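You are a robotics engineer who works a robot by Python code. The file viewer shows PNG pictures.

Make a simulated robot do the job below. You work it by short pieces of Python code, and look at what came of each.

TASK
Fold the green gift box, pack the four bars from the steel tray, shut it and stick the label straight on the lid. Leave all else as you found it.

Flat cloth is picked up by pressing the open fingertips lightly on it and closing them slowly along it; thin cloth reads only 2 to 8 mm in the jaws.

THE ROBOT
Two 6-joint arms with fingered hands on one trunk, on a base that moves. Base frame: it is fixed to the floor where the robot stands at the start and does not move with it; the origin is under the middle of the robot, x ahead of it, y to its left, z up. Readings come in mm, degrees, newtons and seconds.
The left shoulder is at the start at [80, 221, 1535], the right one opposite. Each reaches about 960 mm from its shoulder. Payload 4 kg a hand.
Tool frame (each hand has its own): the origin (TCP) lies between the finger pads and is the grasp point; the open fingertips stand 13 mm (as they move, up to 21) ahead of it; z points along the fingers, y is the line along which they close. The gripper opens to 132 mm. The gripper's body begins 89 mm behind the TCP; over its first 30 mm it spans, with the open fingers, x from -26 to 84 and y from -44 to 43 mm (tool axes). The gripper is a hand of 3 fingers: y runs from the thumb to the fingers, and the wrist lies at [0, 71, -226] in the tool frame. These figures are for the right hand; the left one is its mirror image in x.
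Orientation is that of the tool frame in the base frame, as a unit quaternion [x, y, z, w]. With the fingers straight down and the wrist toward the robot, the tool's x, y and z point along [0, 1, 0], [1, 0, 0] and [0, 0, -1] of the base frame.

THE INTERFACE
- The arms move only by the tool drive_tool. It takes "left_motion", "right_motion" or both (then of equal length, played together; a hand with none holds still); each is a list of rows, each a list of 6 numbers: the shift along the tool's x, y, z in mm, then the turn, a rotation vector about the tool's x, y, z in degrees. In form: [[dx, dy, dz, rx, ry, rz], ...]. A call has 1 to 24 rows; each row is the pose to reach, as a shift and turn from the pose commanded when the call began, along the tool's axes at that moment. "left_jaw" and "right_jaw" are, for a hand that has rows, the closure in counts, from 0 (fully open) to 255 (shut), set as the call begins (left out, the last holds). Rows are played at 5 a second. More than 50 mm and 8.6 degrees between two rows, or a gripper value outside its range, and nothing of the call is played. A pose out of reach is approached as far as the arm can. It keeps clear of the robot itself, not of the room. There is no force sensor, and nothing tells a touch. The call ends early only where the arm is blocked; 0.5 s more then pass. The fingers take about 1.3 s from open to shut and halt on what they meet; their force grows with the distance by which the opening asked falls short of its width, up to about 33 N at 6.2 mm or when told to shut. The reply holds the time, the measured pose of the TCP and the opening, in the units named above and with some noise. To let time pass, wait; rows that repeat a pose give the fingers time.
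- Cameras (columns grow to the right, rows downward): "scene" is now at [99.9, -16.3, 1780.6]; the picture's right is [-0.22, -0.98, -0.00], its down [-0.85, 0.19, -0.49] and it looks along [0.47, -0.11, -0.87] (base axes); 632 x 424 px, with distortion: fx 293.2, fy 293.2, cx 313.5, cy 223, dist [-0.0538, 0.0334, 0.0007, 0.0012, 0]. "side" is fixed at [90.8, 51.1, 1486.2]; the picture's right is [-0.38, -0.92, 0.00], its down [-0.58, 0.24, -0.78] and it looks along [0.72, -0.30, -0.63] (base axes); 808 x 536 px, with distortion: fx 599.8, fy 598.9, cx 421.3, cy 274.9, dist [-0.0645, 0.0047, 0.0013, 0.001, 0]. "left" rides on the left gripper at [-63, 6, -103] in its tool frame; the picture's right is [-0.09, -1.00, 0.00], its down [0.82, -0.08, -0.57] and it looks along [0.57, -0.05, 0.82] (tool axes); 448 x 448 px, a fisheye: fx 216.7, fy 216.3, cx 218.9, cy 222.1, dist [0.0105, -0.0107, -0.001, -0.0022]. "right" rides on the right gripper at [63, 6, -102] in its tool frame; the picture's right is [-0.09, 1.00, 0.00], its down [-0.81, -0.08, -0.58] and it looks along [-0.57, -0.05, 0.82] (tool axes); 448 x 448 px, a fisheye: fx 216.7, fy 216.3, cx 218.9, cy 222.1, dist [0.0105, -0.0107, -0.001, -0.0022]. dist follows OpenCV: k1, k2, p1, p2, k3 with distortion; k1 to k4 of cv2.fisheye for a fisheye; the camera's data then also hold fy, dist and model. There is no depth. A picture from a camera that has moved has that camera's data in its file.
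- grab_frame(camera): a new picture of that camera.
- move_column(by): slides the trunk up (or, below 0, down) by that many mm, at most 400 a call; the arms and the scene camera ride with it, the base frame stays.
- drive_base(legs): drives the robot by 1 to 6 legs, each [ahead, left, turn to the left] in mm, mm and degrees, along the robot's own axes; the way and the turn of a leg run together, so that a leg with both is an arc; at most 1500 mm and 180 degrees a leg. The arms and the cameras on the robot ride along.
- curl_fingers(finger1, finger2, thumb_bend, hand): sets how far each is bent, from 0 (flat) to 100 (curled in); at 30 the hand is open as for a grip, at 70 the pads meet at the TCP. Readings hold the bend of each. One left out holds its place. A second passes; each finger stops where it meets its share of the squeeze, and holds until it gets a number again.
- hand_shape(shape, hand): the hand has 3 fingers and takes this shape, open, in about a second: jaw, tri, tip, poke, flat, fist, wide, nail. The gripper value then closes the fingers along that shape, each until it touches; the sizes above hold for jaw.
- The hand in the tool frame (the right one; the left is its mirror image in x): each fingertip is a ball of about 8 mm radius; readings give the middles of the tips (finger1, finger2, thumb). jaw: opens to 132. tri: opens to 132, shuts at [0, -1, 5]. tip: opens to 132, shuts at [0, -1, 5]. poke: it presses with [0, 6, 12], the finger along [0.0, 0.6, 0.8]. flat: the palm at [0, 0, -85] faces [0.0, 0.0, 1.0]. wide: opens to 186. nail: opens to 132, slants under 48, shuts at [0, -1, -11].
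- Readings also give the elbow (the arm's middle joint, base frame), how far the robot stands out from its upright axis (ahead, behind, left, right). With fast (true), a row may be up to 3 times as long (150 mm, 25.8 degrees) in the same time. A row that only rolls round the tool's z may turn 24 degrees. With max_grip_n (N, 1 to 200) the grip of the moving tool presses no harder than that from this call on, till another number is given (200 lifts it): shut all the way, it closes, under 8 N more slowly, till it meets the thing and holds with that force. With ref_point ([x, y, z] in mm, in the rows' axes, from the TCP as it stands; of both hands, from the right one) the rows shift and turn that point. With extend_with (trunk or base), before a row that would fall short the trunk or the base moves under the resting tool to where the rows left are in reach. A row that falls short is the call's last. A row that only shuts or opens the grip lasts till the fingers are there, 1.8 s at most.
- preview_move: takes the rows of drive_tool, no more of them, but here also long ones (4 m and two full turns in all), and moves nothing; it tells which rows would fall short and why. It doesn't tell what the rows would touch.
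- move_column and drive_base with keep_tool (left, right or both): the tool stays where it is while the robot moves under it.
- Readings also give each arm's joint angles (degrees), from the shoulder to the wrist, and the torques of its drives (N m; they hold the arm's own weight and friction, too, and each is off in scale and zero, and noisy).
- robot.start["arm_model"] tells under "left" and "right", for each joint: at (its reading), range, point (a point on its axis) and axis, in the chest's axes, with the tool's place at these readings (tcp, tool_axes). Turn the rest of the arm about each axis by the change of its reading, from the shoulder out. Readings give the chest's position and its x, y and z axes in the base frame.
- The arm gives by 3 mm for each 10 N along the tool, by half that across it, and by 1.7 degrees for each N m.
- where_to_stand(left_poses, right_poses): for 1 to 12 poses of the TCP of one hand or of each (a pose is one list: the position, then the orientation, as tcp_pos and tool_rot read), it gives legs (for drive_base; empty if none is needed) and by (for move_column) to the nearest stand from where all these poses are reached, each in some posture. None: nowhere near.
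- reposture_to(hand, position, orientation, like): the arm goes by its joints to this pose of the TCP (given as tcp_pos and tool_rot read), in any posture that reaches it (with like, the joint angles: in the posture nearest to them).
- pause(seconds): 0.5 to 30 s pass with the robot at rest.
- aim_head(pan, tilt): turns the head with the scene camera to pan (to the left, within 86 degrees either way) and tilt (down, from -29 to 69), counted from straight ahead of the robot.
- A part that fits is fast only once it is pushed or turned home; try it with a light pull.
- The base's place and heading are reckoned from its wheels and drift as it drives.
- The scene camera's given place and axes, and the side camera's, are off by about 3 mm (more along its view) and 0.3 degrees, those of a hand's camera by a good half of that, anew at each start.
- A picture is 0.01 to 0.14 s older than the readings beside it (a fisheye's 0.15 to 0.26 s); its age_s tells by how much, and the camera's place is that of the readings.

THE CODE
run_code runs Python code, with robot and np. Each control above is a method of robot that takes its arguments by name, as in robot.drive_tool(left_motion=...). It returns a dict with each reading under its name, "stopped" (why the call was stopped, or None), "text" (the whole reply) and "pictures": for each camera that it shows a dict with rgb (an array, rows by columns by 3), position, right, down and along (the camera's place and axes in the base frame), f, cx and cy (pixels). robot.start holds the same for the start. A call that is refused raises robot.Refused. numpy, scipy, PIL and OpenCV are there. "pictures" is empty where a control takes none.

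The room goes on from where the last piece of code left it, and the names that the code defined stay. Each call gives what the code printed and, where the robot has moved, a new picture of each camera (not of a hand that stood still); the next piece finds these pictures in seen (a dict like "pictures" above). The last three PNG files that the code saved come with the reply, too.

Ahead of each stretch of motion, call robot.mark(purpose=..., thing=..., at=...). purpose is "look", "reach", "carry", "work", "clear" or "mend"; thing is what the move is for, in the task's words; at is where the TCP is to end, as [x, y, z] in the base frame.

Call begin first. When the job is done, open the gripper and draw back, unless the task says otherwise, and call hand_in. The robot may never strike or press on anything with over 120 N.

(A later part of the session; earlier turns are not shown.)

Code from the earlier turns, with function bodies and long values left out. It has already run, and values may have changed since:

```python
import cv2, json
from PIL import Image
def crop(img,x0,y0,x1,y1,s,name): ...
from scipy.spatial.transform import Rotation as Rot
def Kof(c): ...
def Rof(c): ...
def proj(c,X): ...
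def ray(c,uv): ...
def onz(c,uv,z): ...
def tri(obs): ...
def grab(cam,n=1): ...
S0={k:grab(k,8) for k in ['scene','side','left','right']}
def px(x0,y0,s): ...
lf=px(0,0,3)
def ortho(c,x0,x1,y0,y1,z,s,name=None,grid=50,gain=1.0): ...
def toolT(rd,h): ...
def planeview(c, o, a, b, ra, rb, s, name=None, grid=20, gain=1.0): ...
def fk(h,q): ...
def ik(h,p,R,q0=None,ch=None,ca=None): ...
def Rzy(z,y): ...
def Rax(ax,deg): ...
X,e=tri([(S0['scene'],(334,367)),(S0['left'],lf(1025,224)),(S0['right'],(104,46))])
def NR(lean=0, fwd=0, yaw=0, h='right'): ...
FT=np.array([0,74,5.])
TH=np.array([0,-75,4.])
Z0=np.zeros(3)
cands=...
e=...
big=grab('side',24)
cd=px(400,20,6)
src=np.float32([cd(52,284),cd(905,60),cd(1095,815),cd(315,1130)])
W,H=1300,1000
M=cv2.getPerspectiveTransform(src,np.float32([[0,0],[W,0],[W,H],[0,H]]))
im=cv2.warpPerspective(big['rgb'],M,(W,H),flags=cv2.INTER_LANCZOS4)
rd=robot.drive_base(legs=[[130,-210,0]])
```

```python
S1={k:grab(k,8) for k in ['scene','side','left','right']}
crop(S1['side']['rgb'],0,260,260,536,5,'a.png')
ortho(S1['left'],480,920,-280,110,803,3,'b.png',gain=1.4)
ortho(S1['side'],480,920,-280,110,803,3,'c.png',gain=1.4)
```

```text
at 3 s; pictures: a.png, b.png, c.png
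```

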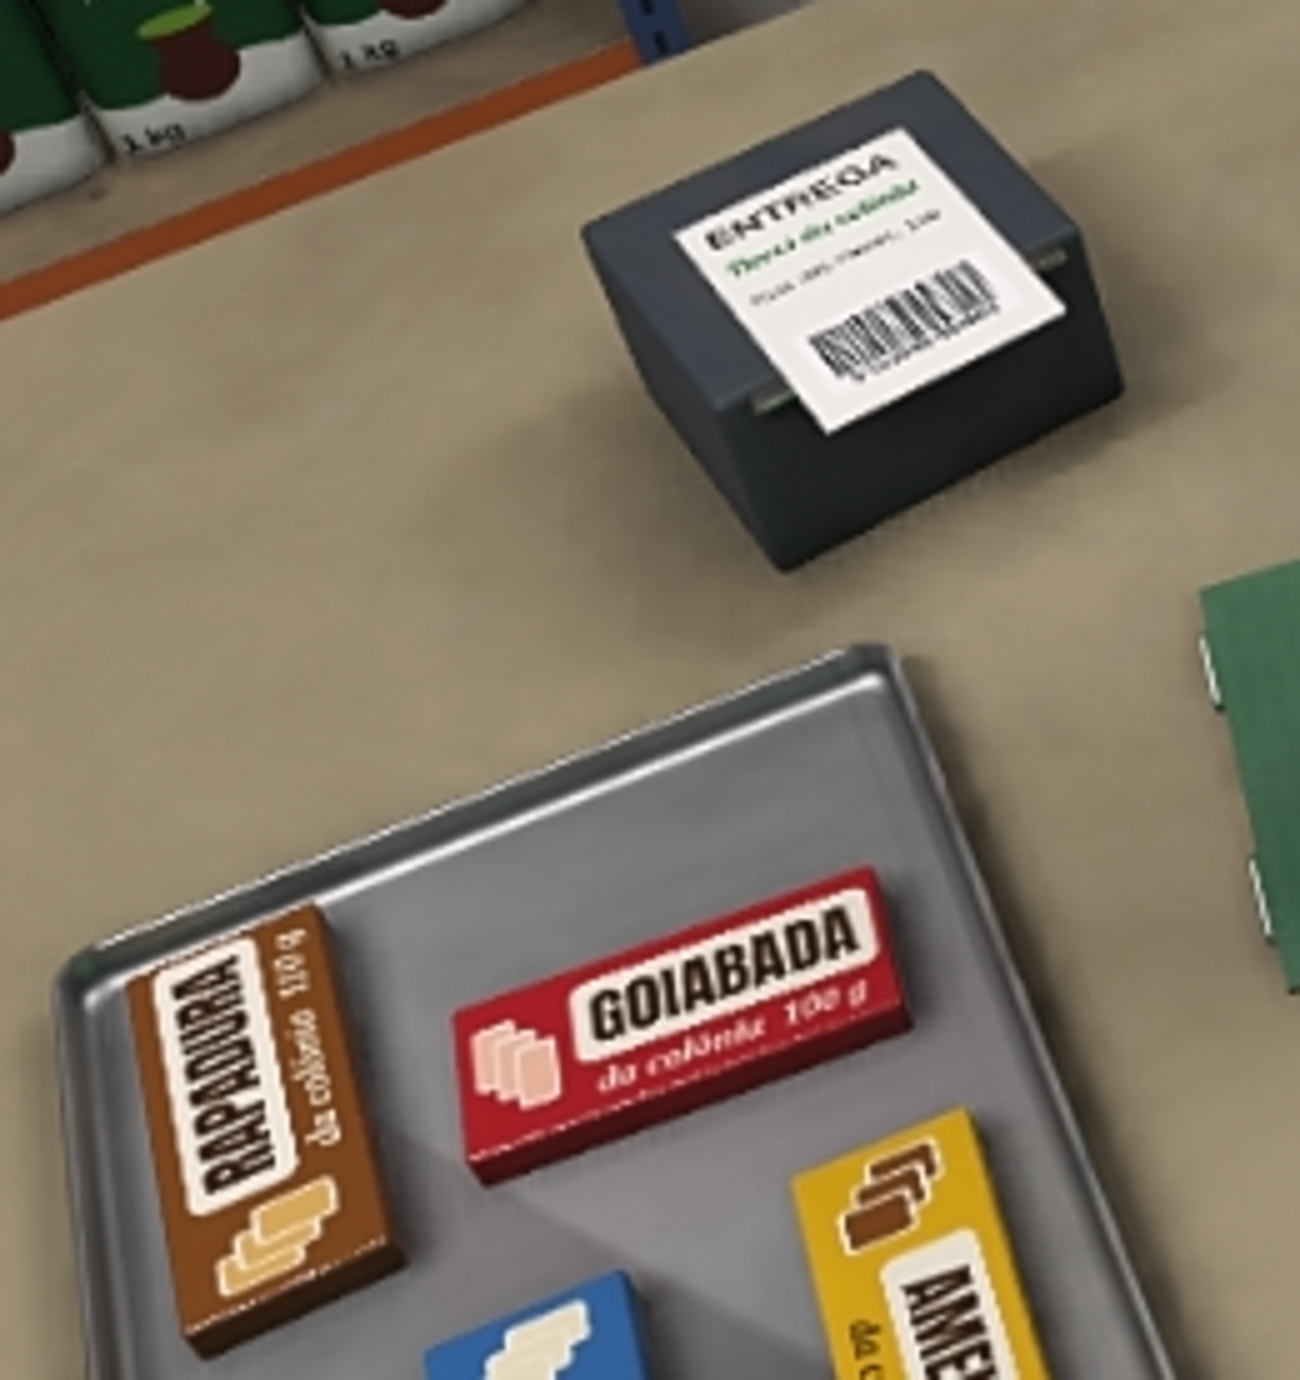

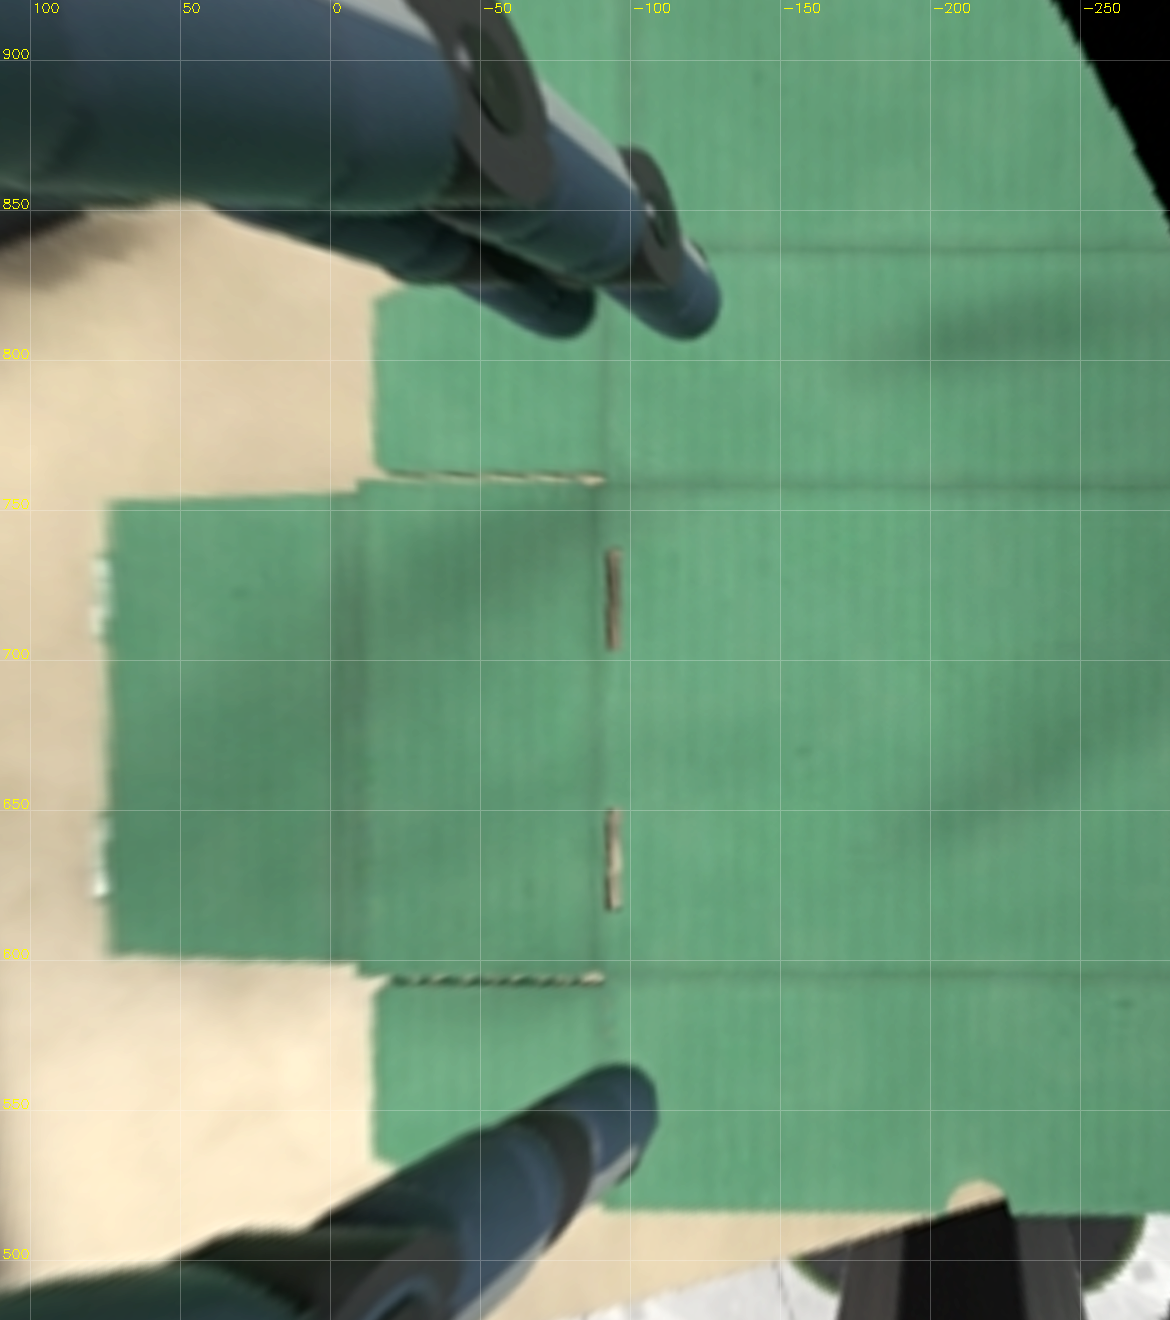

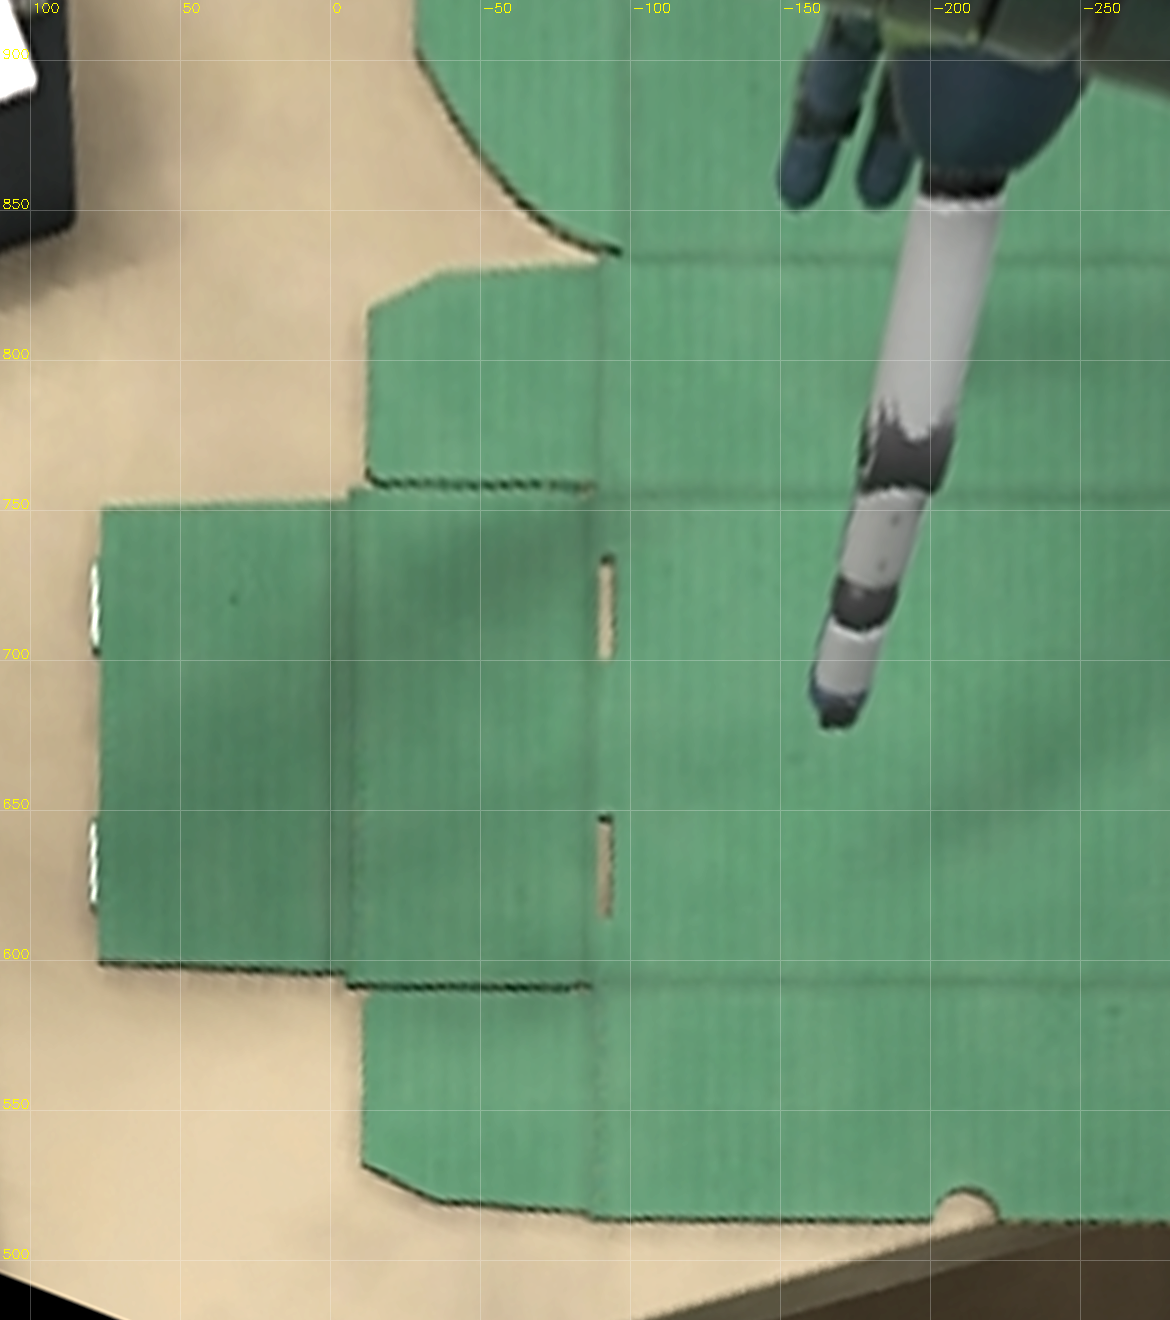

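```python
from scipy.spatial.transform import Slerp
CMD={}; LAST={'rd':rd}
def sync(rd=None,hands=('left','right')):
    rd=rd or LAST['rd']
    for h in hands: CMD[h]=toolT(rd,h)
sync(rd)
def ang(A,B): return np.degrees(Rot.from_matrix(A.T@B).magnitude())
def seg(a,b,ts,off=Z0):
    (p0,R0),(p1,R1)=a,b; sl=Slerp([0,1],Rot.from_matrix([R0,R1])); out=[]
    for t in ts:
        R=sl(min(max(t,0),1)).as_matrix(); out.append(((1-t)*(p0+R0@off)+t*(p1+R1@off)-R@off,R))
    return out
def P_(pt,R,off=Z0): return (np.array(pt,float)-R@np.array(off,float),R)
def path(h,wps,step=35,rstep=8,off=Z0,start=None):
    cur=start or CMD[h]; out=[]
    for w in wps:
        st=w[2] if len(w)>2 else step; w=(w[0],w[1])
        d=max(np.linalg.norm(w[0]-cur[0]),np.linalg.norm(w[0]+w[1]@off-cur[0]-cur[1]@off))
        n=max(1,int(np.ceil(max(d/st,ang(cur[1],w[1])/rstep)-1e-6)))
        out+=seg(cur,w,np.arange(1,n+1)/n,off); cur=w
    return out
def stretch(h,ps,n):
    if len(ps)>=n: return ps
    al=[CMD[h]]+ps; out=[]
    for t in np.arange(1,n+1)*len(ps)/n:
        i=min(int(t),len(ps)-1); out+=seg(al[i],al[i+1],[t-i])
    return out
def rows(h,ps):
    p0,R0=CMD[h]
    return [[float(x) for x in np.r_[R0.T@(p-p0),np.degrees(Rot.from_matrix(R0.T@R).as_rotvec())]] for p,R in ps]
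def tips(rd,h):
    p,R=toolT(rd,h); return p+np.array(rd[h+'_fingertips'])@R.T
def rep(rd):
    print('t',rd['clock'],'stopped',rd['stopped'],'chest',rd['chest position'])
    for h in('left','right'):
        p,R=toolT(rd,h)
        print(h,'tcp',p,'err',p-CMD[h][0],'aerr',np.degrees(Rot.from_matrix(R@CMD[h][1].T).as_rotvec()),'w',rd[h+'_width'],'q',rd[h+'_joint angles'])
        print('   tips',tips(rd,h).round(1).tolist(),'local',rd[h+'_fingertips'],'tq',rd[h+'_joint torques'])
def go(left=None,right=None,lj=None,rj=None,pad='stretch',quiet=False,**kw):
    H={h:list(v) for h,v in(('left',left),('right',right)) if v}
    n=max(len(v) for v in H.values())
    for h in H: H[h]=stretch(h,H[h],n) if pad=='stretch' else H[h]+[H[h][-1]]*(n-len(H[h]))
    k=int(np.ceil(n/24)); m=int(np.ceil(n/k))
    for i in range(0,n,m):
        a={h+'_motion':rows(h,H[h][i:i+m]) for h in H}
        if i==0:
            if lj is not None: a['left_jaw']=int(lj)
            if rj is not None: a['right_jaw']=int(rj)
        rd=robot.drive_tool(**a,**kw); LAST['rd']=rd
        for h in H: CMD[h]=H[h][i:i+m][-1]
        if rd['stopped']:
            print('STOPPED',rd['stopped']); print(rd['text'][:600]); rep(rd); sync(rd,H.keys()); raise RuntimeError('stopped')
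    if not quiet: rep(rd)
    return rd
def chk(h,ps,every=1,q0=None,ch=None):
    rd=LAST['rd']; q=np.array(rd[h+'_joint angles'] if q0 is None else q0); ch=rd['chest position'] if ch is None else ch; worst=0; qs=[]
    for p,R in ps[every-1::every]+[ps[-1]]:
        q,e=ik(h,p,R,q0=q,ch=ch,ca=np.array(rd['chest axes']).T); worst=max(worst,e); qs.append(q)
    qs=np.array(qs); print(h,len(ps),'rows; worst',round(worst,1),'qmin',qs.min(0),'qmax',qs.max(0),'end',q); return q
def prev(left=None,right=None):
    a={}; n=max(len(v) for v in(left,right) if v)
    for h,v in(('left',left),('right',right)):
        if v:
            v=stretch(h,v,n); idx=np.unique(np.linspace(0,n-1,min(n,24)).round().astype(int)); a[h+'_motion']=rows(h,[v[i] for i in idx])
    r=robot.preview_move(**a); print(r['text'][:900])
# ---- box model
BOX=dict(x=676.5,y=-215.5,z=803.,yaw=0.)
A0=dict(F=0,B=0,L=0,T=0,DL=0,DR=0,EFL=0,EFR=0,EBL=0,EBR=0,SL=0,SR=0,PL=0,PR=0,IL=0,IR=0)
def HT(p,ax,deg):
    R=Rax(ax,deg); T=np.eye(4); T[:3,:3]=R; T[:3,3]=np.array(p)-R@np.array(p); return T
def panels(A,B=None):
    B=B or BOX; W=np.eye(4); W[:3,:3]=Rax([0,0,1],B['yaw']); W[:3,3]=[B['x'],B['y'],B['z']]
    o={}; o['base']=(W,[(-81,-126),(81,-126),(81,126),(-81,126)])
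    TF=W@HT([-81,0,0],[0,1,0],A['F']); TB=W@HT([81,0,0],[0,-1,0],A['B'])
    o['F']=(TF,[(-81,-123.5),(-160,-123.5),(-160,123.5),(-81,123.5)]); o['B']=(TB,[(81,-123.5),(160,-123.5),(160,123.5),(81,123.5)])
    TL=TB@HT([160,0,0],[0,-1,0],A['L']); o['L']=(TL,[(160,-117),(319,-117),(319,117),(160,117)])
    o['T']=(TL@HT([319,0,0],[0,-1,0],A['T']),[(319,-112),(376,-112),(387,-107),(391,-97),(391,97),(387,107),(376,112),(319,112)])
    for s,n in((1,'L'),(-1,'R')):
        for f,TW,m in((-1,TF,'F'),(1,TB,'B')):
            o['E'+m+n]=(TW@HT([0,s*123.5,0],[s,0,0],A['E'+m+n]),[(f*84,s*123.5),(f*85,s*201),(f*143,s*201),(f*155,s*176),(f*158,s*123.5)])
        o['D'+n]=(TL@HT([0,s*117,0],[s,0,0],A['D'+n]),[(162,s*117),(168,s*135),(181,s*152),(203,s*171),(229,s*186),(288,s*186),(312,s*117)])
        T1=W@HT([0,s*126,0],[s,0,0],A['S'+n]); o['S'+n]=(T1,[(-82.5,s*126),(82.5,s*126),(82.5,s*206),(-82.5,s*206)])
        T2=T1@HT([0,s*206,0],[s,0,0],A['P'+n]); o['P'+n]=(T2,[(-79.5,s*206),(79.5,s*206),(79.5,s*213),(-79.5,s*213)])
        T3=T2@HT([0,s*213,0],[s,0,0],A['I'+n]); o['I'+n]=(T3,[(-79.5,s*213),(79.5,s*213),(76.5,s*289),(-76.5,s*289)])
    return {k:(T,np.array([T[:3,:3]@[a,b,0]+T[:3,3] for a,b in poly])) for k,(T,poly) in o.items()}
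def W_(u,v,h,B=None):
    B=B or BOX; return Rax([0,0,1],B['yaw'])@[u,v,h]+[B['x'],B['y'],B['z']]
def overlay(c,A,name,box=None,s=3,B=None,only=None,gain=1.2,pts=None):
    H,W=c['rgb'].shape[:2]; x0,y0,x1,y1=box or (0,0,W,H)
    im=np.array(Image.fromarray(c['rgb'][y0:y1,x0:x1]).resize(((x1-x0)*s,(y1-y0)*s),Image.BICUBIC)); im=np.clip(im*float(gain),0,255).astype(np.uint8)
    if A is not None:
      for k,(T,poly) in panels(A,B).items():
        if only and k not in only: continue
        for i in range(len(poly)):
            L=np.linspace(poly[i],poly[(i+1)%len(poly)],25); ok=((L-c['position'])@c['along'])/np.linalg.norm(L-c['position'],axis=1)>.2
            uv=(proj(c,L)-[x0,y0]+.5)*s-.5
            for q,o in zip(uv,ok):
                if o and abs(q).max()<5000: cv2.circle(im,(int(round(q[0])),int(round(q[1]))),1,(255,60,60),-1)
    if pts is not None:
        for q in (proj(c,pts)-[x0,y0]+.5)*s-.5: cv2.circle(im,(int(round(q[0])),int(round(q[1]))),3,(255,255,0),-1)
    Image.fromarray(im).save(name); return im
overlay(S1['left'],A0,'a.png',pts=tips(rd,'left'))
overlay(S1['scene'],A0,'b.png',(190,150,400,320),6)
RL=NR(0,0,0,'left'); RR=NR(0,45)
pl=path('left',[P_(W_(30,28,40),RL),(*P_(W_(30,28,17),RL),12)])
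pr=path('right',[P_([490,-325,870],RR,TH),P_([490,-325,790],RR,TH)],off=TH)
chk('left',pl); chk('right',pr); prev(pl,pr)
```

```text
left 14 rows; worst 0.0 qmin [ -14.6   26.8    0.    32.5   14.7 -109.4   22.3] qmax [-12.4  37.7   0.   43.7  45.4 -61.1  87.5] end [-13.7  30.8   0.   32.5  45.4 -61.1  81.9]
right 16 rows; worst 20.0 qmin [  16.3  -33.2    0.    50.    -9.6 -115.   -20.6] qmax [ 30.8  28.8   0.  100.8  72.3 -54.   23.9] end [ 16.3 -25.9   0.   80.3  72.3 -54.   10. ]
right hand would fall short: row 1, 2, 3, 4, 5, 6, 7, 8, 9, 10, 11, 12, 13, 14, 15, 16 (row 1: joint 5 at its end (1 is at the shoulder); short by 13.0 mm and 5.0 degrees; the last pose is in reach with the trunk moved by 50.0 mm; with extend_with the robot looks for a place from which the rows are in reach)
left fingertips at the last pose, as now bent (base frame): [[719.0, -113.0, 815.0], [695.0, -113.0, 815.0], [706.0, -262.0, 816.0]]
right fingertips at the last pose, as now bent (base frame): [[499.0, -473.0, 797.0], [482.0, -473.0, 780.0], [490.0, -324.0, 789.0]]
at 3 s; pictures: scene, side, a.png, b.png
```

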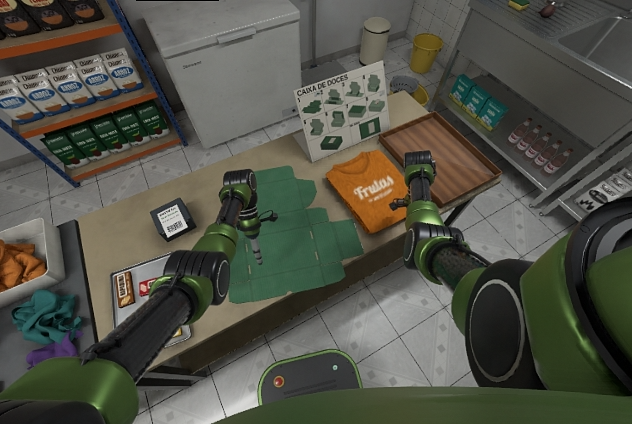

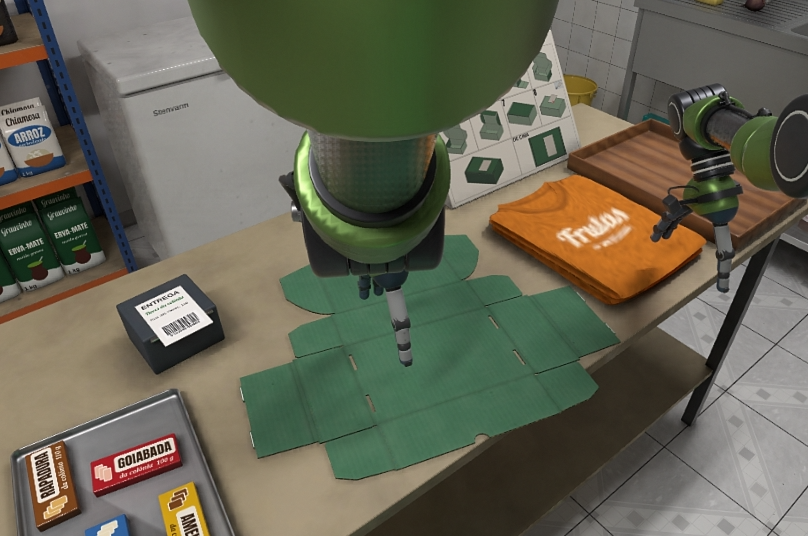

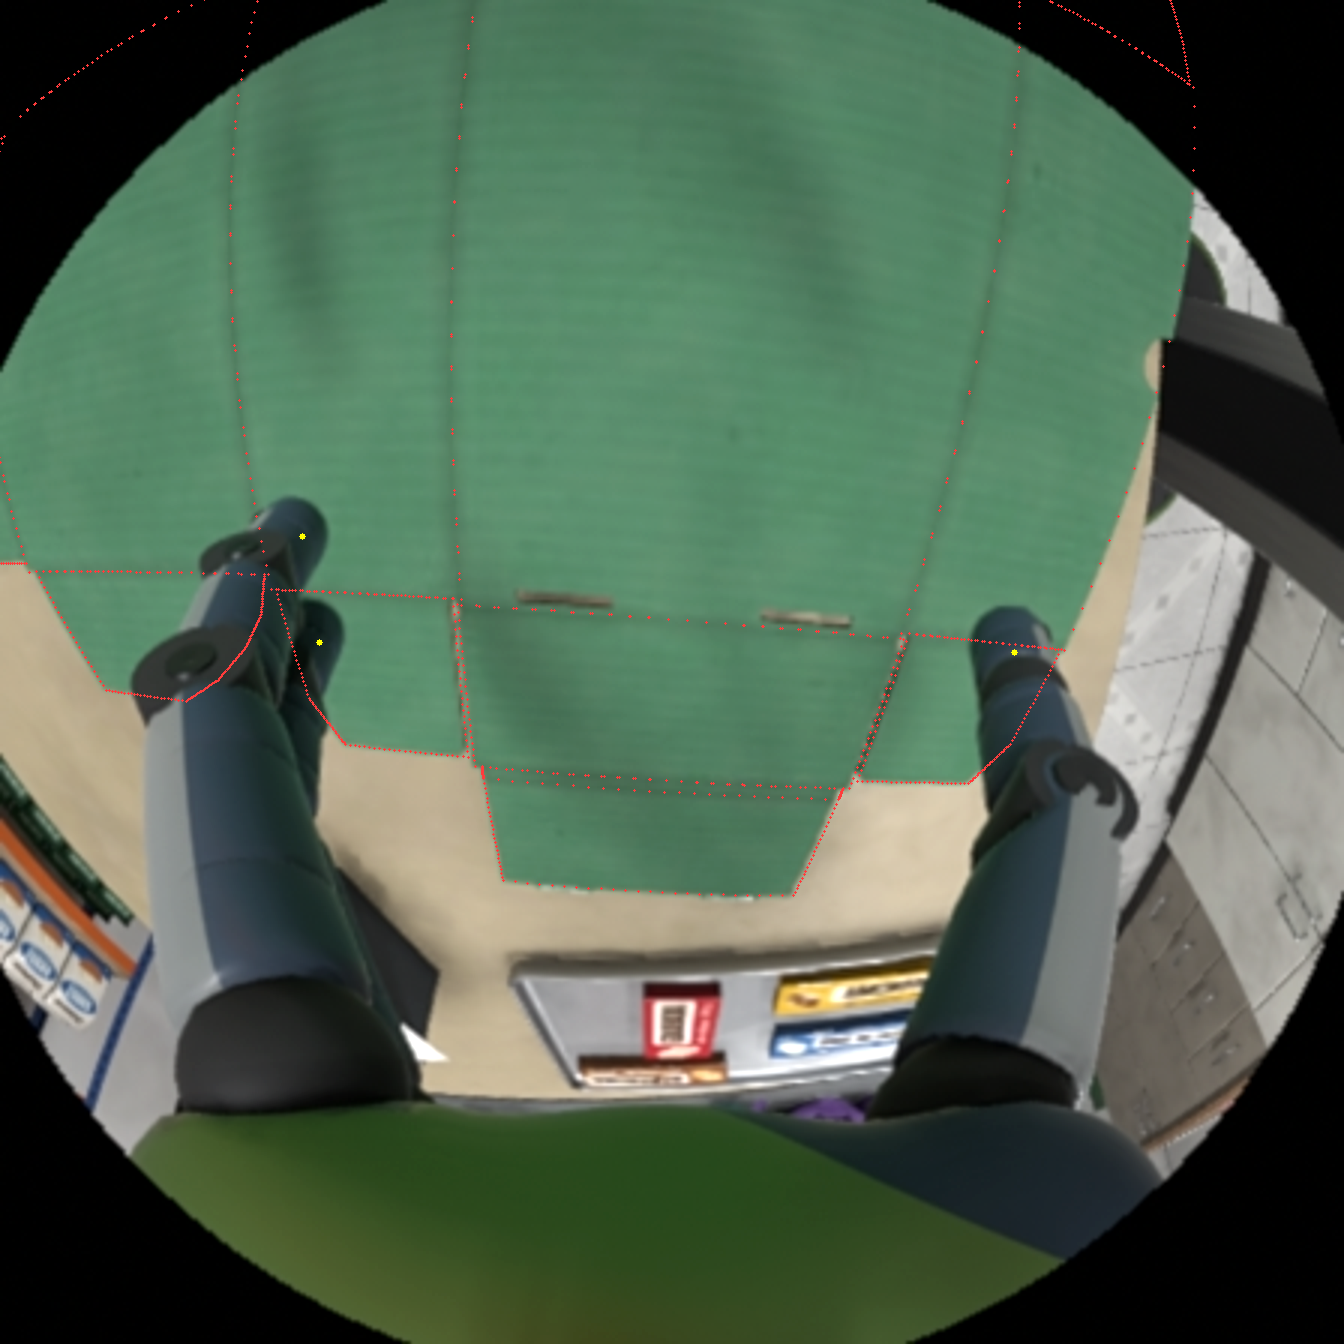

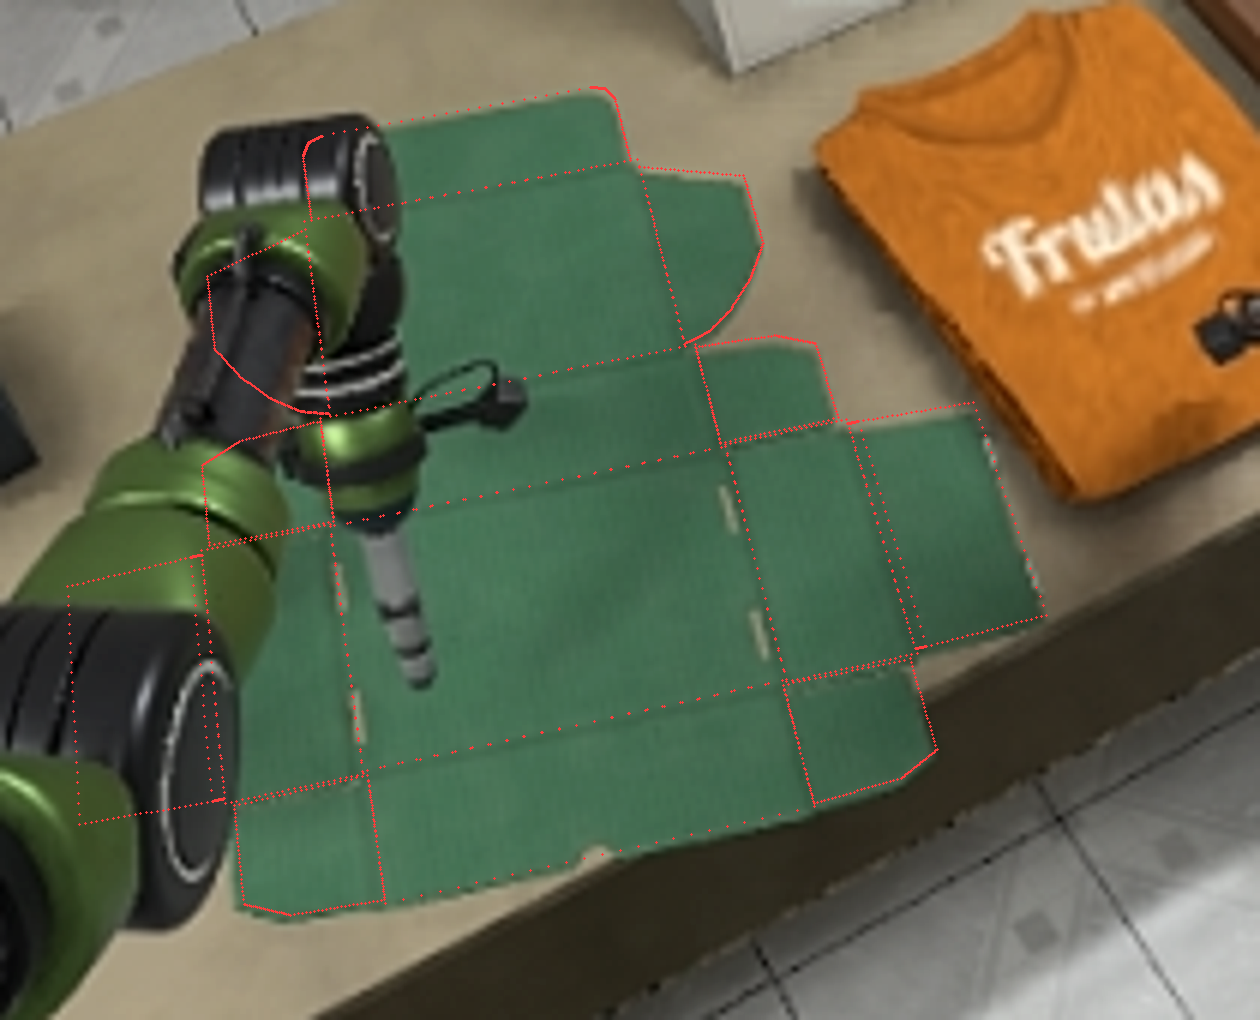

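```python
pl=path('left',[P_(W_(30,28,42),RL),(*P_(W_(30,28,17),RL),12)])
Rm=Slerp([0,1],Rot.from_matrix([CMD['right'][1],RR]))(.45).as_matrix()
pr=path('right',[P_([560,-545,885],Rm),P_([492,-325,835],RR,TH),(*P_([496,-325,790],RR,TH),20)])
chk('right',pr); print(min((p+R@TH)[2] for p,R in pr[:-3]))
r=robot.preview_move(right_motion=rows('right',pr)); print(r['text'])
if 'short' not in r['text']:
    robot.mark(purpose='reach',thing='green gift box: base and front wall',at=pr[-1][0].tolist())
    rd=go(pl,pr)
```

```text
right 16 rows; worst 19.0 qmin [  15.6  -30.1    0.    51.7   -9.8 -115.   -20.9] qmax [ 30.7  27.4   0.   94.5  72.4 -53.6  19.3] end [ 15.6 -25.2   0.   79.9  72.4 -53.6  10.6]
835.0
right hand would fall short: row 1, 2, 3, 4, 5, 6, 7, 8, 9, 10, 11, 12, 13, 14, 15, 16 (row 1: joint 5 at its end (1 is at the shoulder); short by 18.0 mm and 6.0 degrees; another posture of the arm reaches the last pose; with extend_with the robot looks for a place from which the rows are in reach)
right fingertips at the last pose, as now bent (base frame): [[505.0, -473.0, 797.0], [488.0, -473.0, 780.0], [496.0, -324.0, 789.0]]
at 3 s; pictures: scene, side
```

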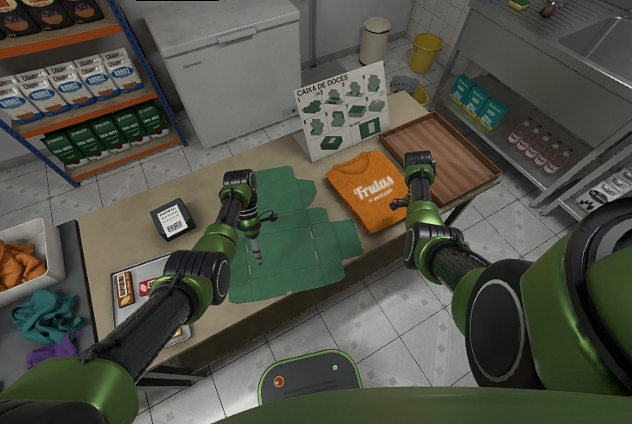

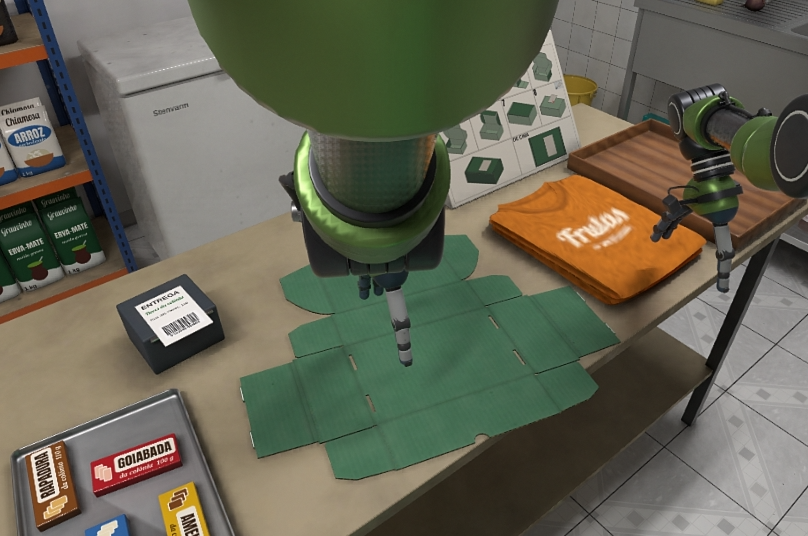

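```python
def fkw(h,q,ch=None):
    rd=LAST['rd']; ch=np.array(rd['chest position'] if ch is None else ch); ca=np.array(rd['chest axes']).T
    a,b,pts=fk(h,q); u,s,vt=np.linalg.svd(ca@b); return ca@a+ch,u@vt,pts@ca.T+ch
def ikw(h,p,R,q0=None,ch=None):
    rd=LAST['rd']; return ik(h,p,R,q0=rd[h+'_joint angles'] if q0 is None else q0,ch=rd['chest position'] if ch is None else ch,ca=np.array(rd['chest axes']).T)
def jpath(h,goal,start=None,q0=None,q1=None,step=38,rstep=7.8,straight=True):
    start=start or CMD[h]
    qa,e=ikw(h,*start,q0=q0); qb,e2=ikw(h,goal[0],goal[1],q0=qa if q1 is None else q1)
    if e2>2: print('goal err',e2)
    pa,Ra,_=fkw(h,qa); pb,Rb,_=fkw(h,qb); da=Rot.from_matrix(start[1]@Ra.T).as_rotvec(); db=Rot.from_matrix(goal[1]@Rb.T).as_rotvec()
    for n in range(1,80):
        out=[]
        for t in np.arange(1,n+1)/n:
            p,R,_=fkw(h,qa+(qb-qa)*t)
            out.append((start[0]*(1-t)+goal[0]*t if straight else p+(start[0]-pa)*(1-t)+(goal[0]-pb)*t,Rot.from_rotvec(da*(1-t)+db*t).as_matrix()@R))
        al=[start]+out
        if max(np.linalg.norm(a[0]-b[0]) for a,b in zip(al,out))<=step and max(ang(a[1],b[1]) for a,b in zip(al,out))<=rstep: return out
g=P_([492,-325,835],RR,TH)
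pr=jpath('right',g,straight=False); pr+=path('right',[(*P_([496,-325,790],RR,TH),20)],start=pr[-1])
for p,R in pr: print(p+R@TH,p+R@FT)
r=robot.preview_move(right_motion=rows('right',pr)); print(r['text'])
```

```text
[ 568.8 -630.6  864.7] [ 717.4 -636.8  874.7]
[ 567.6 -602.4  837.9] [ 714.5 -616.   858.4]
[ 565.8 -573.6  815.2] [ 710.1 -596.1  845. ]
[ 563.7 -544.4  796.5] [ 703.9 -577.3  834.5]
[ 561.  -515.6  781.9] [ 696.1 -559.9  826.5]
[ 557.8 -487.5  771.4] [ 686.4 -544.2  820.9]
[ 554.1 -460.6  764.8] [ 674.9 -530.2  817.3]
[ 549.8 -435.4  761.9] [ 661.6 -518.1  815.4]
[ 544.9 -412.2  762.5] [ 646.4 -507.8  815. ]
[ 539.4 -391.4  766.2] [ 629.4 -499.3  815.8]
[ 533.3 -373.1  772.8] [ 610.6 -492.4  817.6]
[ 526.5 -357.7  781.9] [ 590.1 -486.9  820.1]
[ 519.1 -345.1  793. ] [ 567.9 -482.6  823.1]
[ 510.8 -335.5  805.9] [ 544.2 -479.2  826.5]
[ 501.8 -328.8  820. ] [ 519.1 -476.5  830.2]
[ 492. -325.  835.] [ 492.7 -474.   834.3]
[ 493.3 -325.   820. ] [ 494.  -474.   819.3]
[ 494.7 -325.   805. ] [ 495.4 -474.   804.3]
[ 496. -325.  790.] [ 496.7 -474.   789.3]
right hand would fall short: row 15, 16, 17, 18 (row 15: the arm would meet the robot's body; short by 11.0 mm and 4.0 degrees; another posture of the arm reaches the last pose; with extend_with the robot looks for a place from which the rows are in reach)
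right fingertips at the last pose, as now bent (base frame): [[505.0, -473.0, 797.0], [488.0, -473.0, 780.0], [496.0, -324.0, 789.0]]
at 3 s; pictures: scene, side
```

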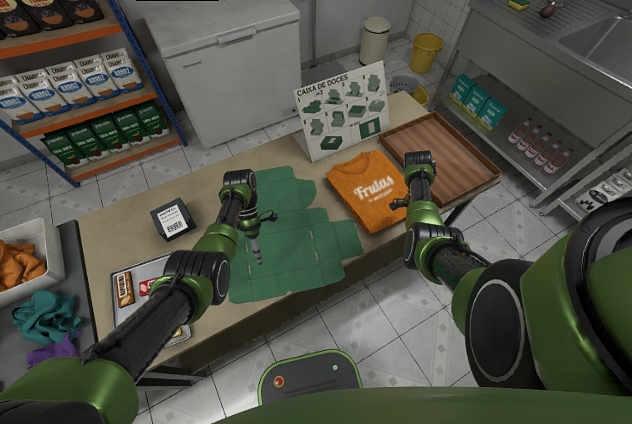

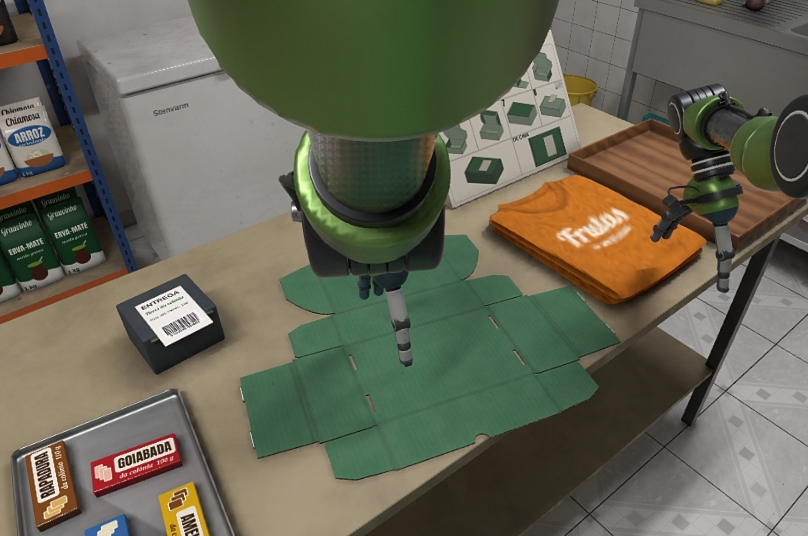

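```python
def pv(**k):
    r=robot.preview_move(**{h+'_motion':rows(h,[v[i] for i in np.unique(np.linspace(0,len(v)-1,min(len(v),24)).round().astype(int))]) for h,v in k.items()})
    t=[l for l in r['text'].split('\n') if 'fingertips' not in l]; print(' | '.join(t)[:420]); return 'short' not in r['text']
for fw,yw,ln in[(45,10,-5),(40,10,-5),(35,10,-5),(35,0,0)]:
    RR=NR(ln,fw,yw)
    g=P_([500,-325,830],RR,TH)
    pr=jpath('right',g); pr+=path('right',[(*P_([503,-325,790],RR,TH),20)],start=pr[-1])
    print(fw,yw,ln,pr[-1][0]+RR@FT); chk('right',pr,3); pv(right=pr)
for p,R in pr: print(p+R@TH,p+R@FT)
```

```text
45 10 -5 [ 520.4 -472.7  798.5]
right 18 rows; worst 0.0 qmin [  15.8  -27.1    0.    70.    -2.3 -114.2  -20.4] qmax [ 28.5  15.5   0.   92.   65.9 -57.6  17.2] end [ 15.8 -23.1   0.   80.6  65.9 -57.6  10.7]
right hand would fall short: row 14, 15, 16, 17, 18 (row 14: the arm would meet the robot's body; short by 13.0 mm and 5.0 degrees; another posture of the arm reaches the last pose; with extend_with the robot looks for a place from which the rows are in reach)
40 10 -5 [ 521.2 -472.6  799.2]
right 18 rows; worst 0.0 qmin [  13.5  -26.4    0.    70.8   -3.2 -114.1  -18.3] qmax [ 25.5  15.    0.   94.1  60.1 -58.3  26.5] end [ 13.5 -22.6   0.   83.3  60.1 -58.3  20.4]
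right hand would fall short: row 14, 15, 16, 17, 18 (row 14: the arm would meet the robot's body; short by 13.0 mm and 5.0 degrees; another posture of the arm reaches the last pose; with extend_with the robot looks for a place from which the rows are in reach)
35 10 -5 [ 522.  -472.5  799.8]
right 18 rows; worst 0.0 qmin [  11.4  -25.2    0.    71.2   -4.  -114.1  -16.3] qmax [ 23.6  14.8   0.   95.4  54.7 -60.1  35.1] end [ 11.4 -21.8   0.   85.3  54.7 -60.1  29.5]
every row is in reach
35 0 0 [ 503.6 -474.   789.2]
right 19 rows; worst 0.0 qmin [  12.1  -24.9    0.    70.6   -4.  -114.1  -16.9] qmax [ 24.7  15.2   0.   94.7  60.5 -56.1  32.9] end [ 12.1 -23.1   0.   84.3  60.5 -56.1  30.7]
right hand would fall short: row 15, 16, 17, 18, 19 (row 15: the arm would meet the robot's body; short by 22.0 mm and 8.0 degrees; another posture of the arm reaches the last pose; with extend_with the robot looks for a place from which the rows are in reach)
[ 561.1 -637.8  885.6] [ 709.6 -645.4  895.3]
[ 553.1 -617.5  876.4] [ 699.9 -633.3  896.3]
[ 545.7 -596.6  867.6] [ 689.6 -621.9  896.9]
[ 538.9 -575.1  859.5] [ 678.6 -611.   896.9]
[ 532.7 -553.1  852.1] [ 666.9 -600.6  896.1]
[ 527.2 -530.8  845.6] [ 654.6 -590.6  894.6]
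[ 522.3 -508.4  840. ] [ 641.6 -580.7  892.2]
[ 518.  -485.9  835.3] [ 628.  -571.   888.8]
[ 514.2 -463.5  831.6] [ 613.7 -561.1  884.4]
[ 511.1 -441.4  828.9] [ 598.8 -550.9  879. ]
[ 508.4 -419.8  827.2] [ 583.4 -540.3  872.7]
[ 506.1 -398.9  826.4] [ 567.5 -529.   865.4]
[ 504.2 -378.8  826.4] [ 551.2 -516.8  857.3]
[ 502.6 -359.7  827.1] [ 534.6 -503.7  848.4]
[ 501.2 -341.8  828.4] [ 517.7 -489.5  839. ]
[ 500. -325.  830.] [ 500.6 -474.   829.2]
[ 501.  -325.   816.7] [ 501.6 -474.   815.8]
[ 502.  -325.   803.3] [ 502.6 -474.   802.5]
[ 503. -325.  790.] [ 503.6 -474.   789.2]
at 3 s; pictures: scene, side
```

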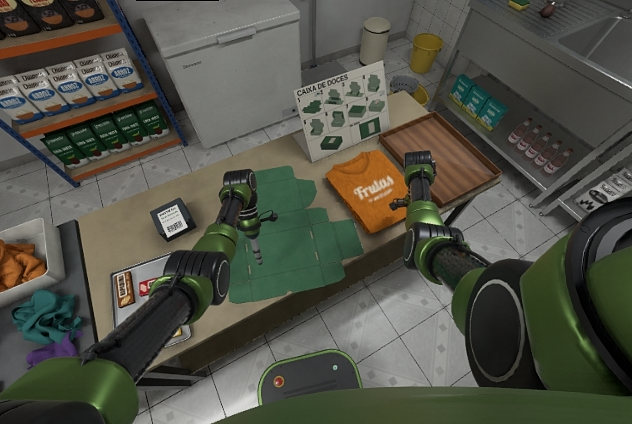

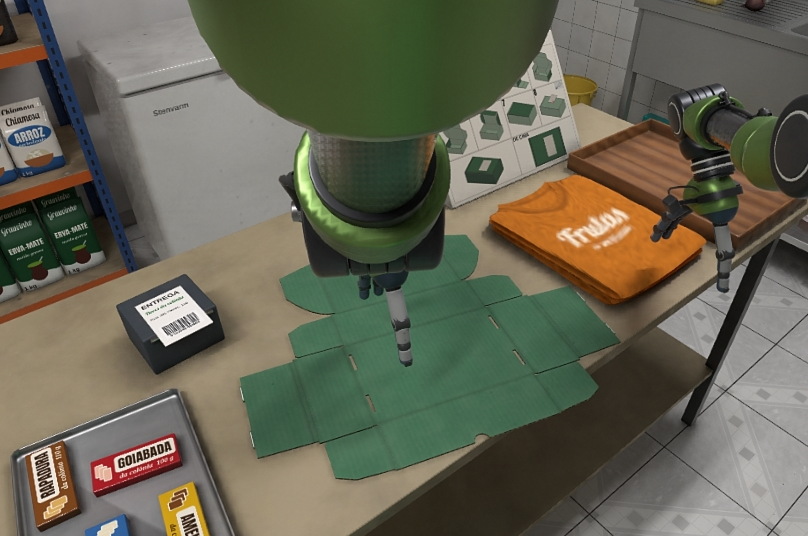

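```python
RR=NR(-5,35,10); g=P_([500,-325,830],RR,TH)
pr=jpath('right',g); pr+=path('right',[(*P_([506,-325,792],RR,TH),20)],start=pr[-1])
robot.mark(purpose='reach',thing='green gift box: base and front wall',at=pr[-1][0].tolist())
rd=go(pl,pr)
overlay(rd['pictures']['right'],A0,'a.png',pts=tips(rd,'right'))
overlay(rd['pictures']['left'],A0,'b.png',pts=tips(rd,'left'))
```

```text
t 6.9 stopped None chest [130.9, -215.0, 1535.0]
left tcp [ 705.  -185.1  821.1] err [-1.5  2.4  1.1] aerr [-0.1 -0.1 -0.2] w 131.9 q [-13.3, 29.0, 0.0, 36.0, 44.9, -62.5, 82.7]
   tips [[717.3, -111.6, 815.2], [693.1, -111.4, 816.1], [704.5, -260.0, 817.1]] local [[-12.0, 73.6, 5.8], [12.2, 73.7, 4.8], [0.2, -74.9, 4.1]] tq [1.84, 14.34, -0.72, 7.72, 0.78, -0.17, 0.17]
right tcp [ 512.3 -398.4  799.1] err [-0.7  0.9 -1.5] aerr [-0.1  0.1 -0. ] w 131.9 q [10.6, -22.0, 0.0, 85.9, 54.6, -59.6, 30.4]
   tips [[534.7, -470.2, 807.5], [514.2, -473.3, 793.6], [505.5, -324.4, 790.6]] local [[12.6, 74.4, 5.2], [-12.3, 74.0, 4.7], [0.2, -74.7, 3.9]] tq [-0.84, 2.57, -0.75, 4.71, 0.46, -0.1, -0.16]
Traceback (most recent call last):
  File "code15", line 6, in <module>
    overlay(rd['pictures']['right'],A0,'a.png',pts=tips(rd,'right'))
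            ~~~~~~~~~~~~~~^^^^^^^^^
KeyError: 'right'
at 7 s; pictures: scene, right, left, side
```

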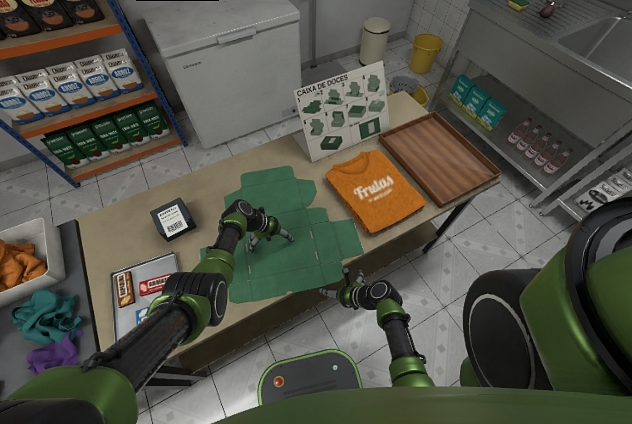

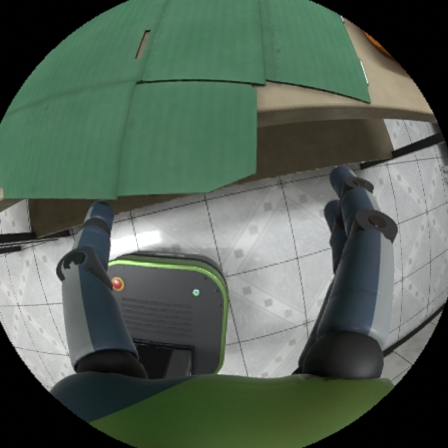

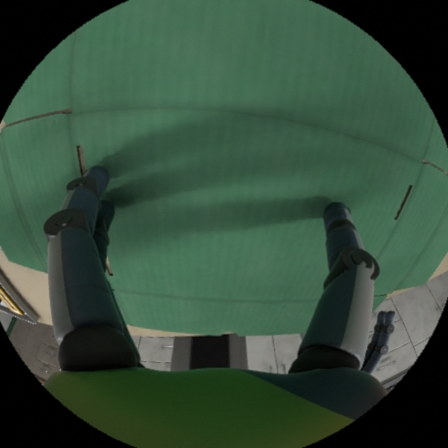

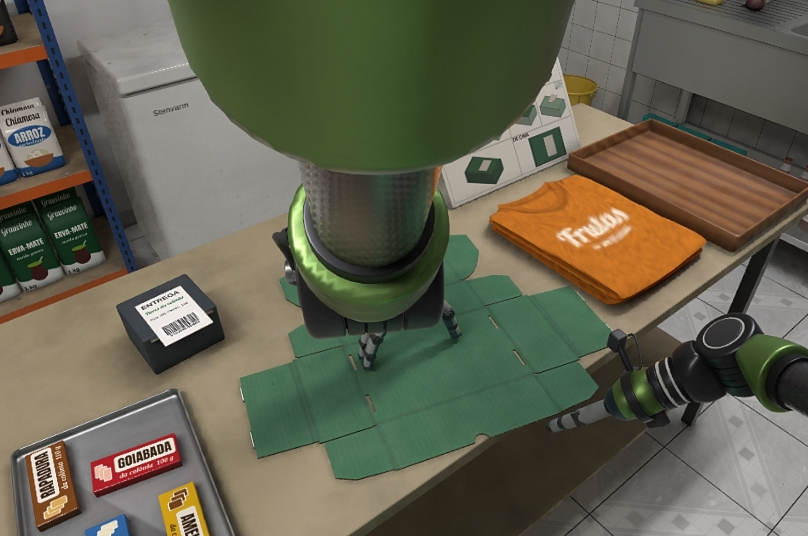

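```python
overlay(seen['right'],A0,'a.png',pts=tips(rd,'right'))
def shift(h,d,start=None):
    p,R=start or CMD[h]; return (p+np.array(d,float),R)
robot.mark(purpose='work',thing='hold the base of the green gift box',at=(CMD['left'][0]+[0,0,-8]).tolist())
rd=go(left=path('left',[shift('left',[0,0,-8])],step=3))
```

```text
t 7.8 stopped None chest [128.8, -215.3, 1534.4]
left tcp [ 707.5 -187.9  814. ] err [ 1.  -0.4  2. ] aerr [ 0.  -0.1  0. ] w 132.0 q [-13.5, 31.3, 0.0, 30.6, 46.0, -60.2, 80.4]
   tips [[718.7, -112.6, 809.7], [695.3, -113.4, 808.9], [707.3, -262.8, 809.9]] local [[-11.2, 75.3, 4.3], [12.2, 74.5, 5.1], [0.2, -74.9, 4.1]] tq [1.48, 12.74, -0.62, 5.71, 0.47, 0.36, -0.13]
right tcp [ 511.9 -398.5  799.1] err [-1.1  0.8 -1.5] aerr [-0.1  0.1 -0. ] w 131.9 q [10.5, -21.9, 0.0, 85.8, 54.5, -59.6, 30.4]
   tips [[534.3, -470.3, 807.5], [513.8, -473.4, 793.6], [505.1, -324.5, 790.6]] local [[12.6, 74.4, 5.2], [-12.3, 74.0, 4.7], [0.2, -74.7, 3.9]] tq [-1.11, 2.54, -0.47, 4.72, 0.51, 0.0, -0.15]
at 8 s; pictures: scene, left, side, a.png
```

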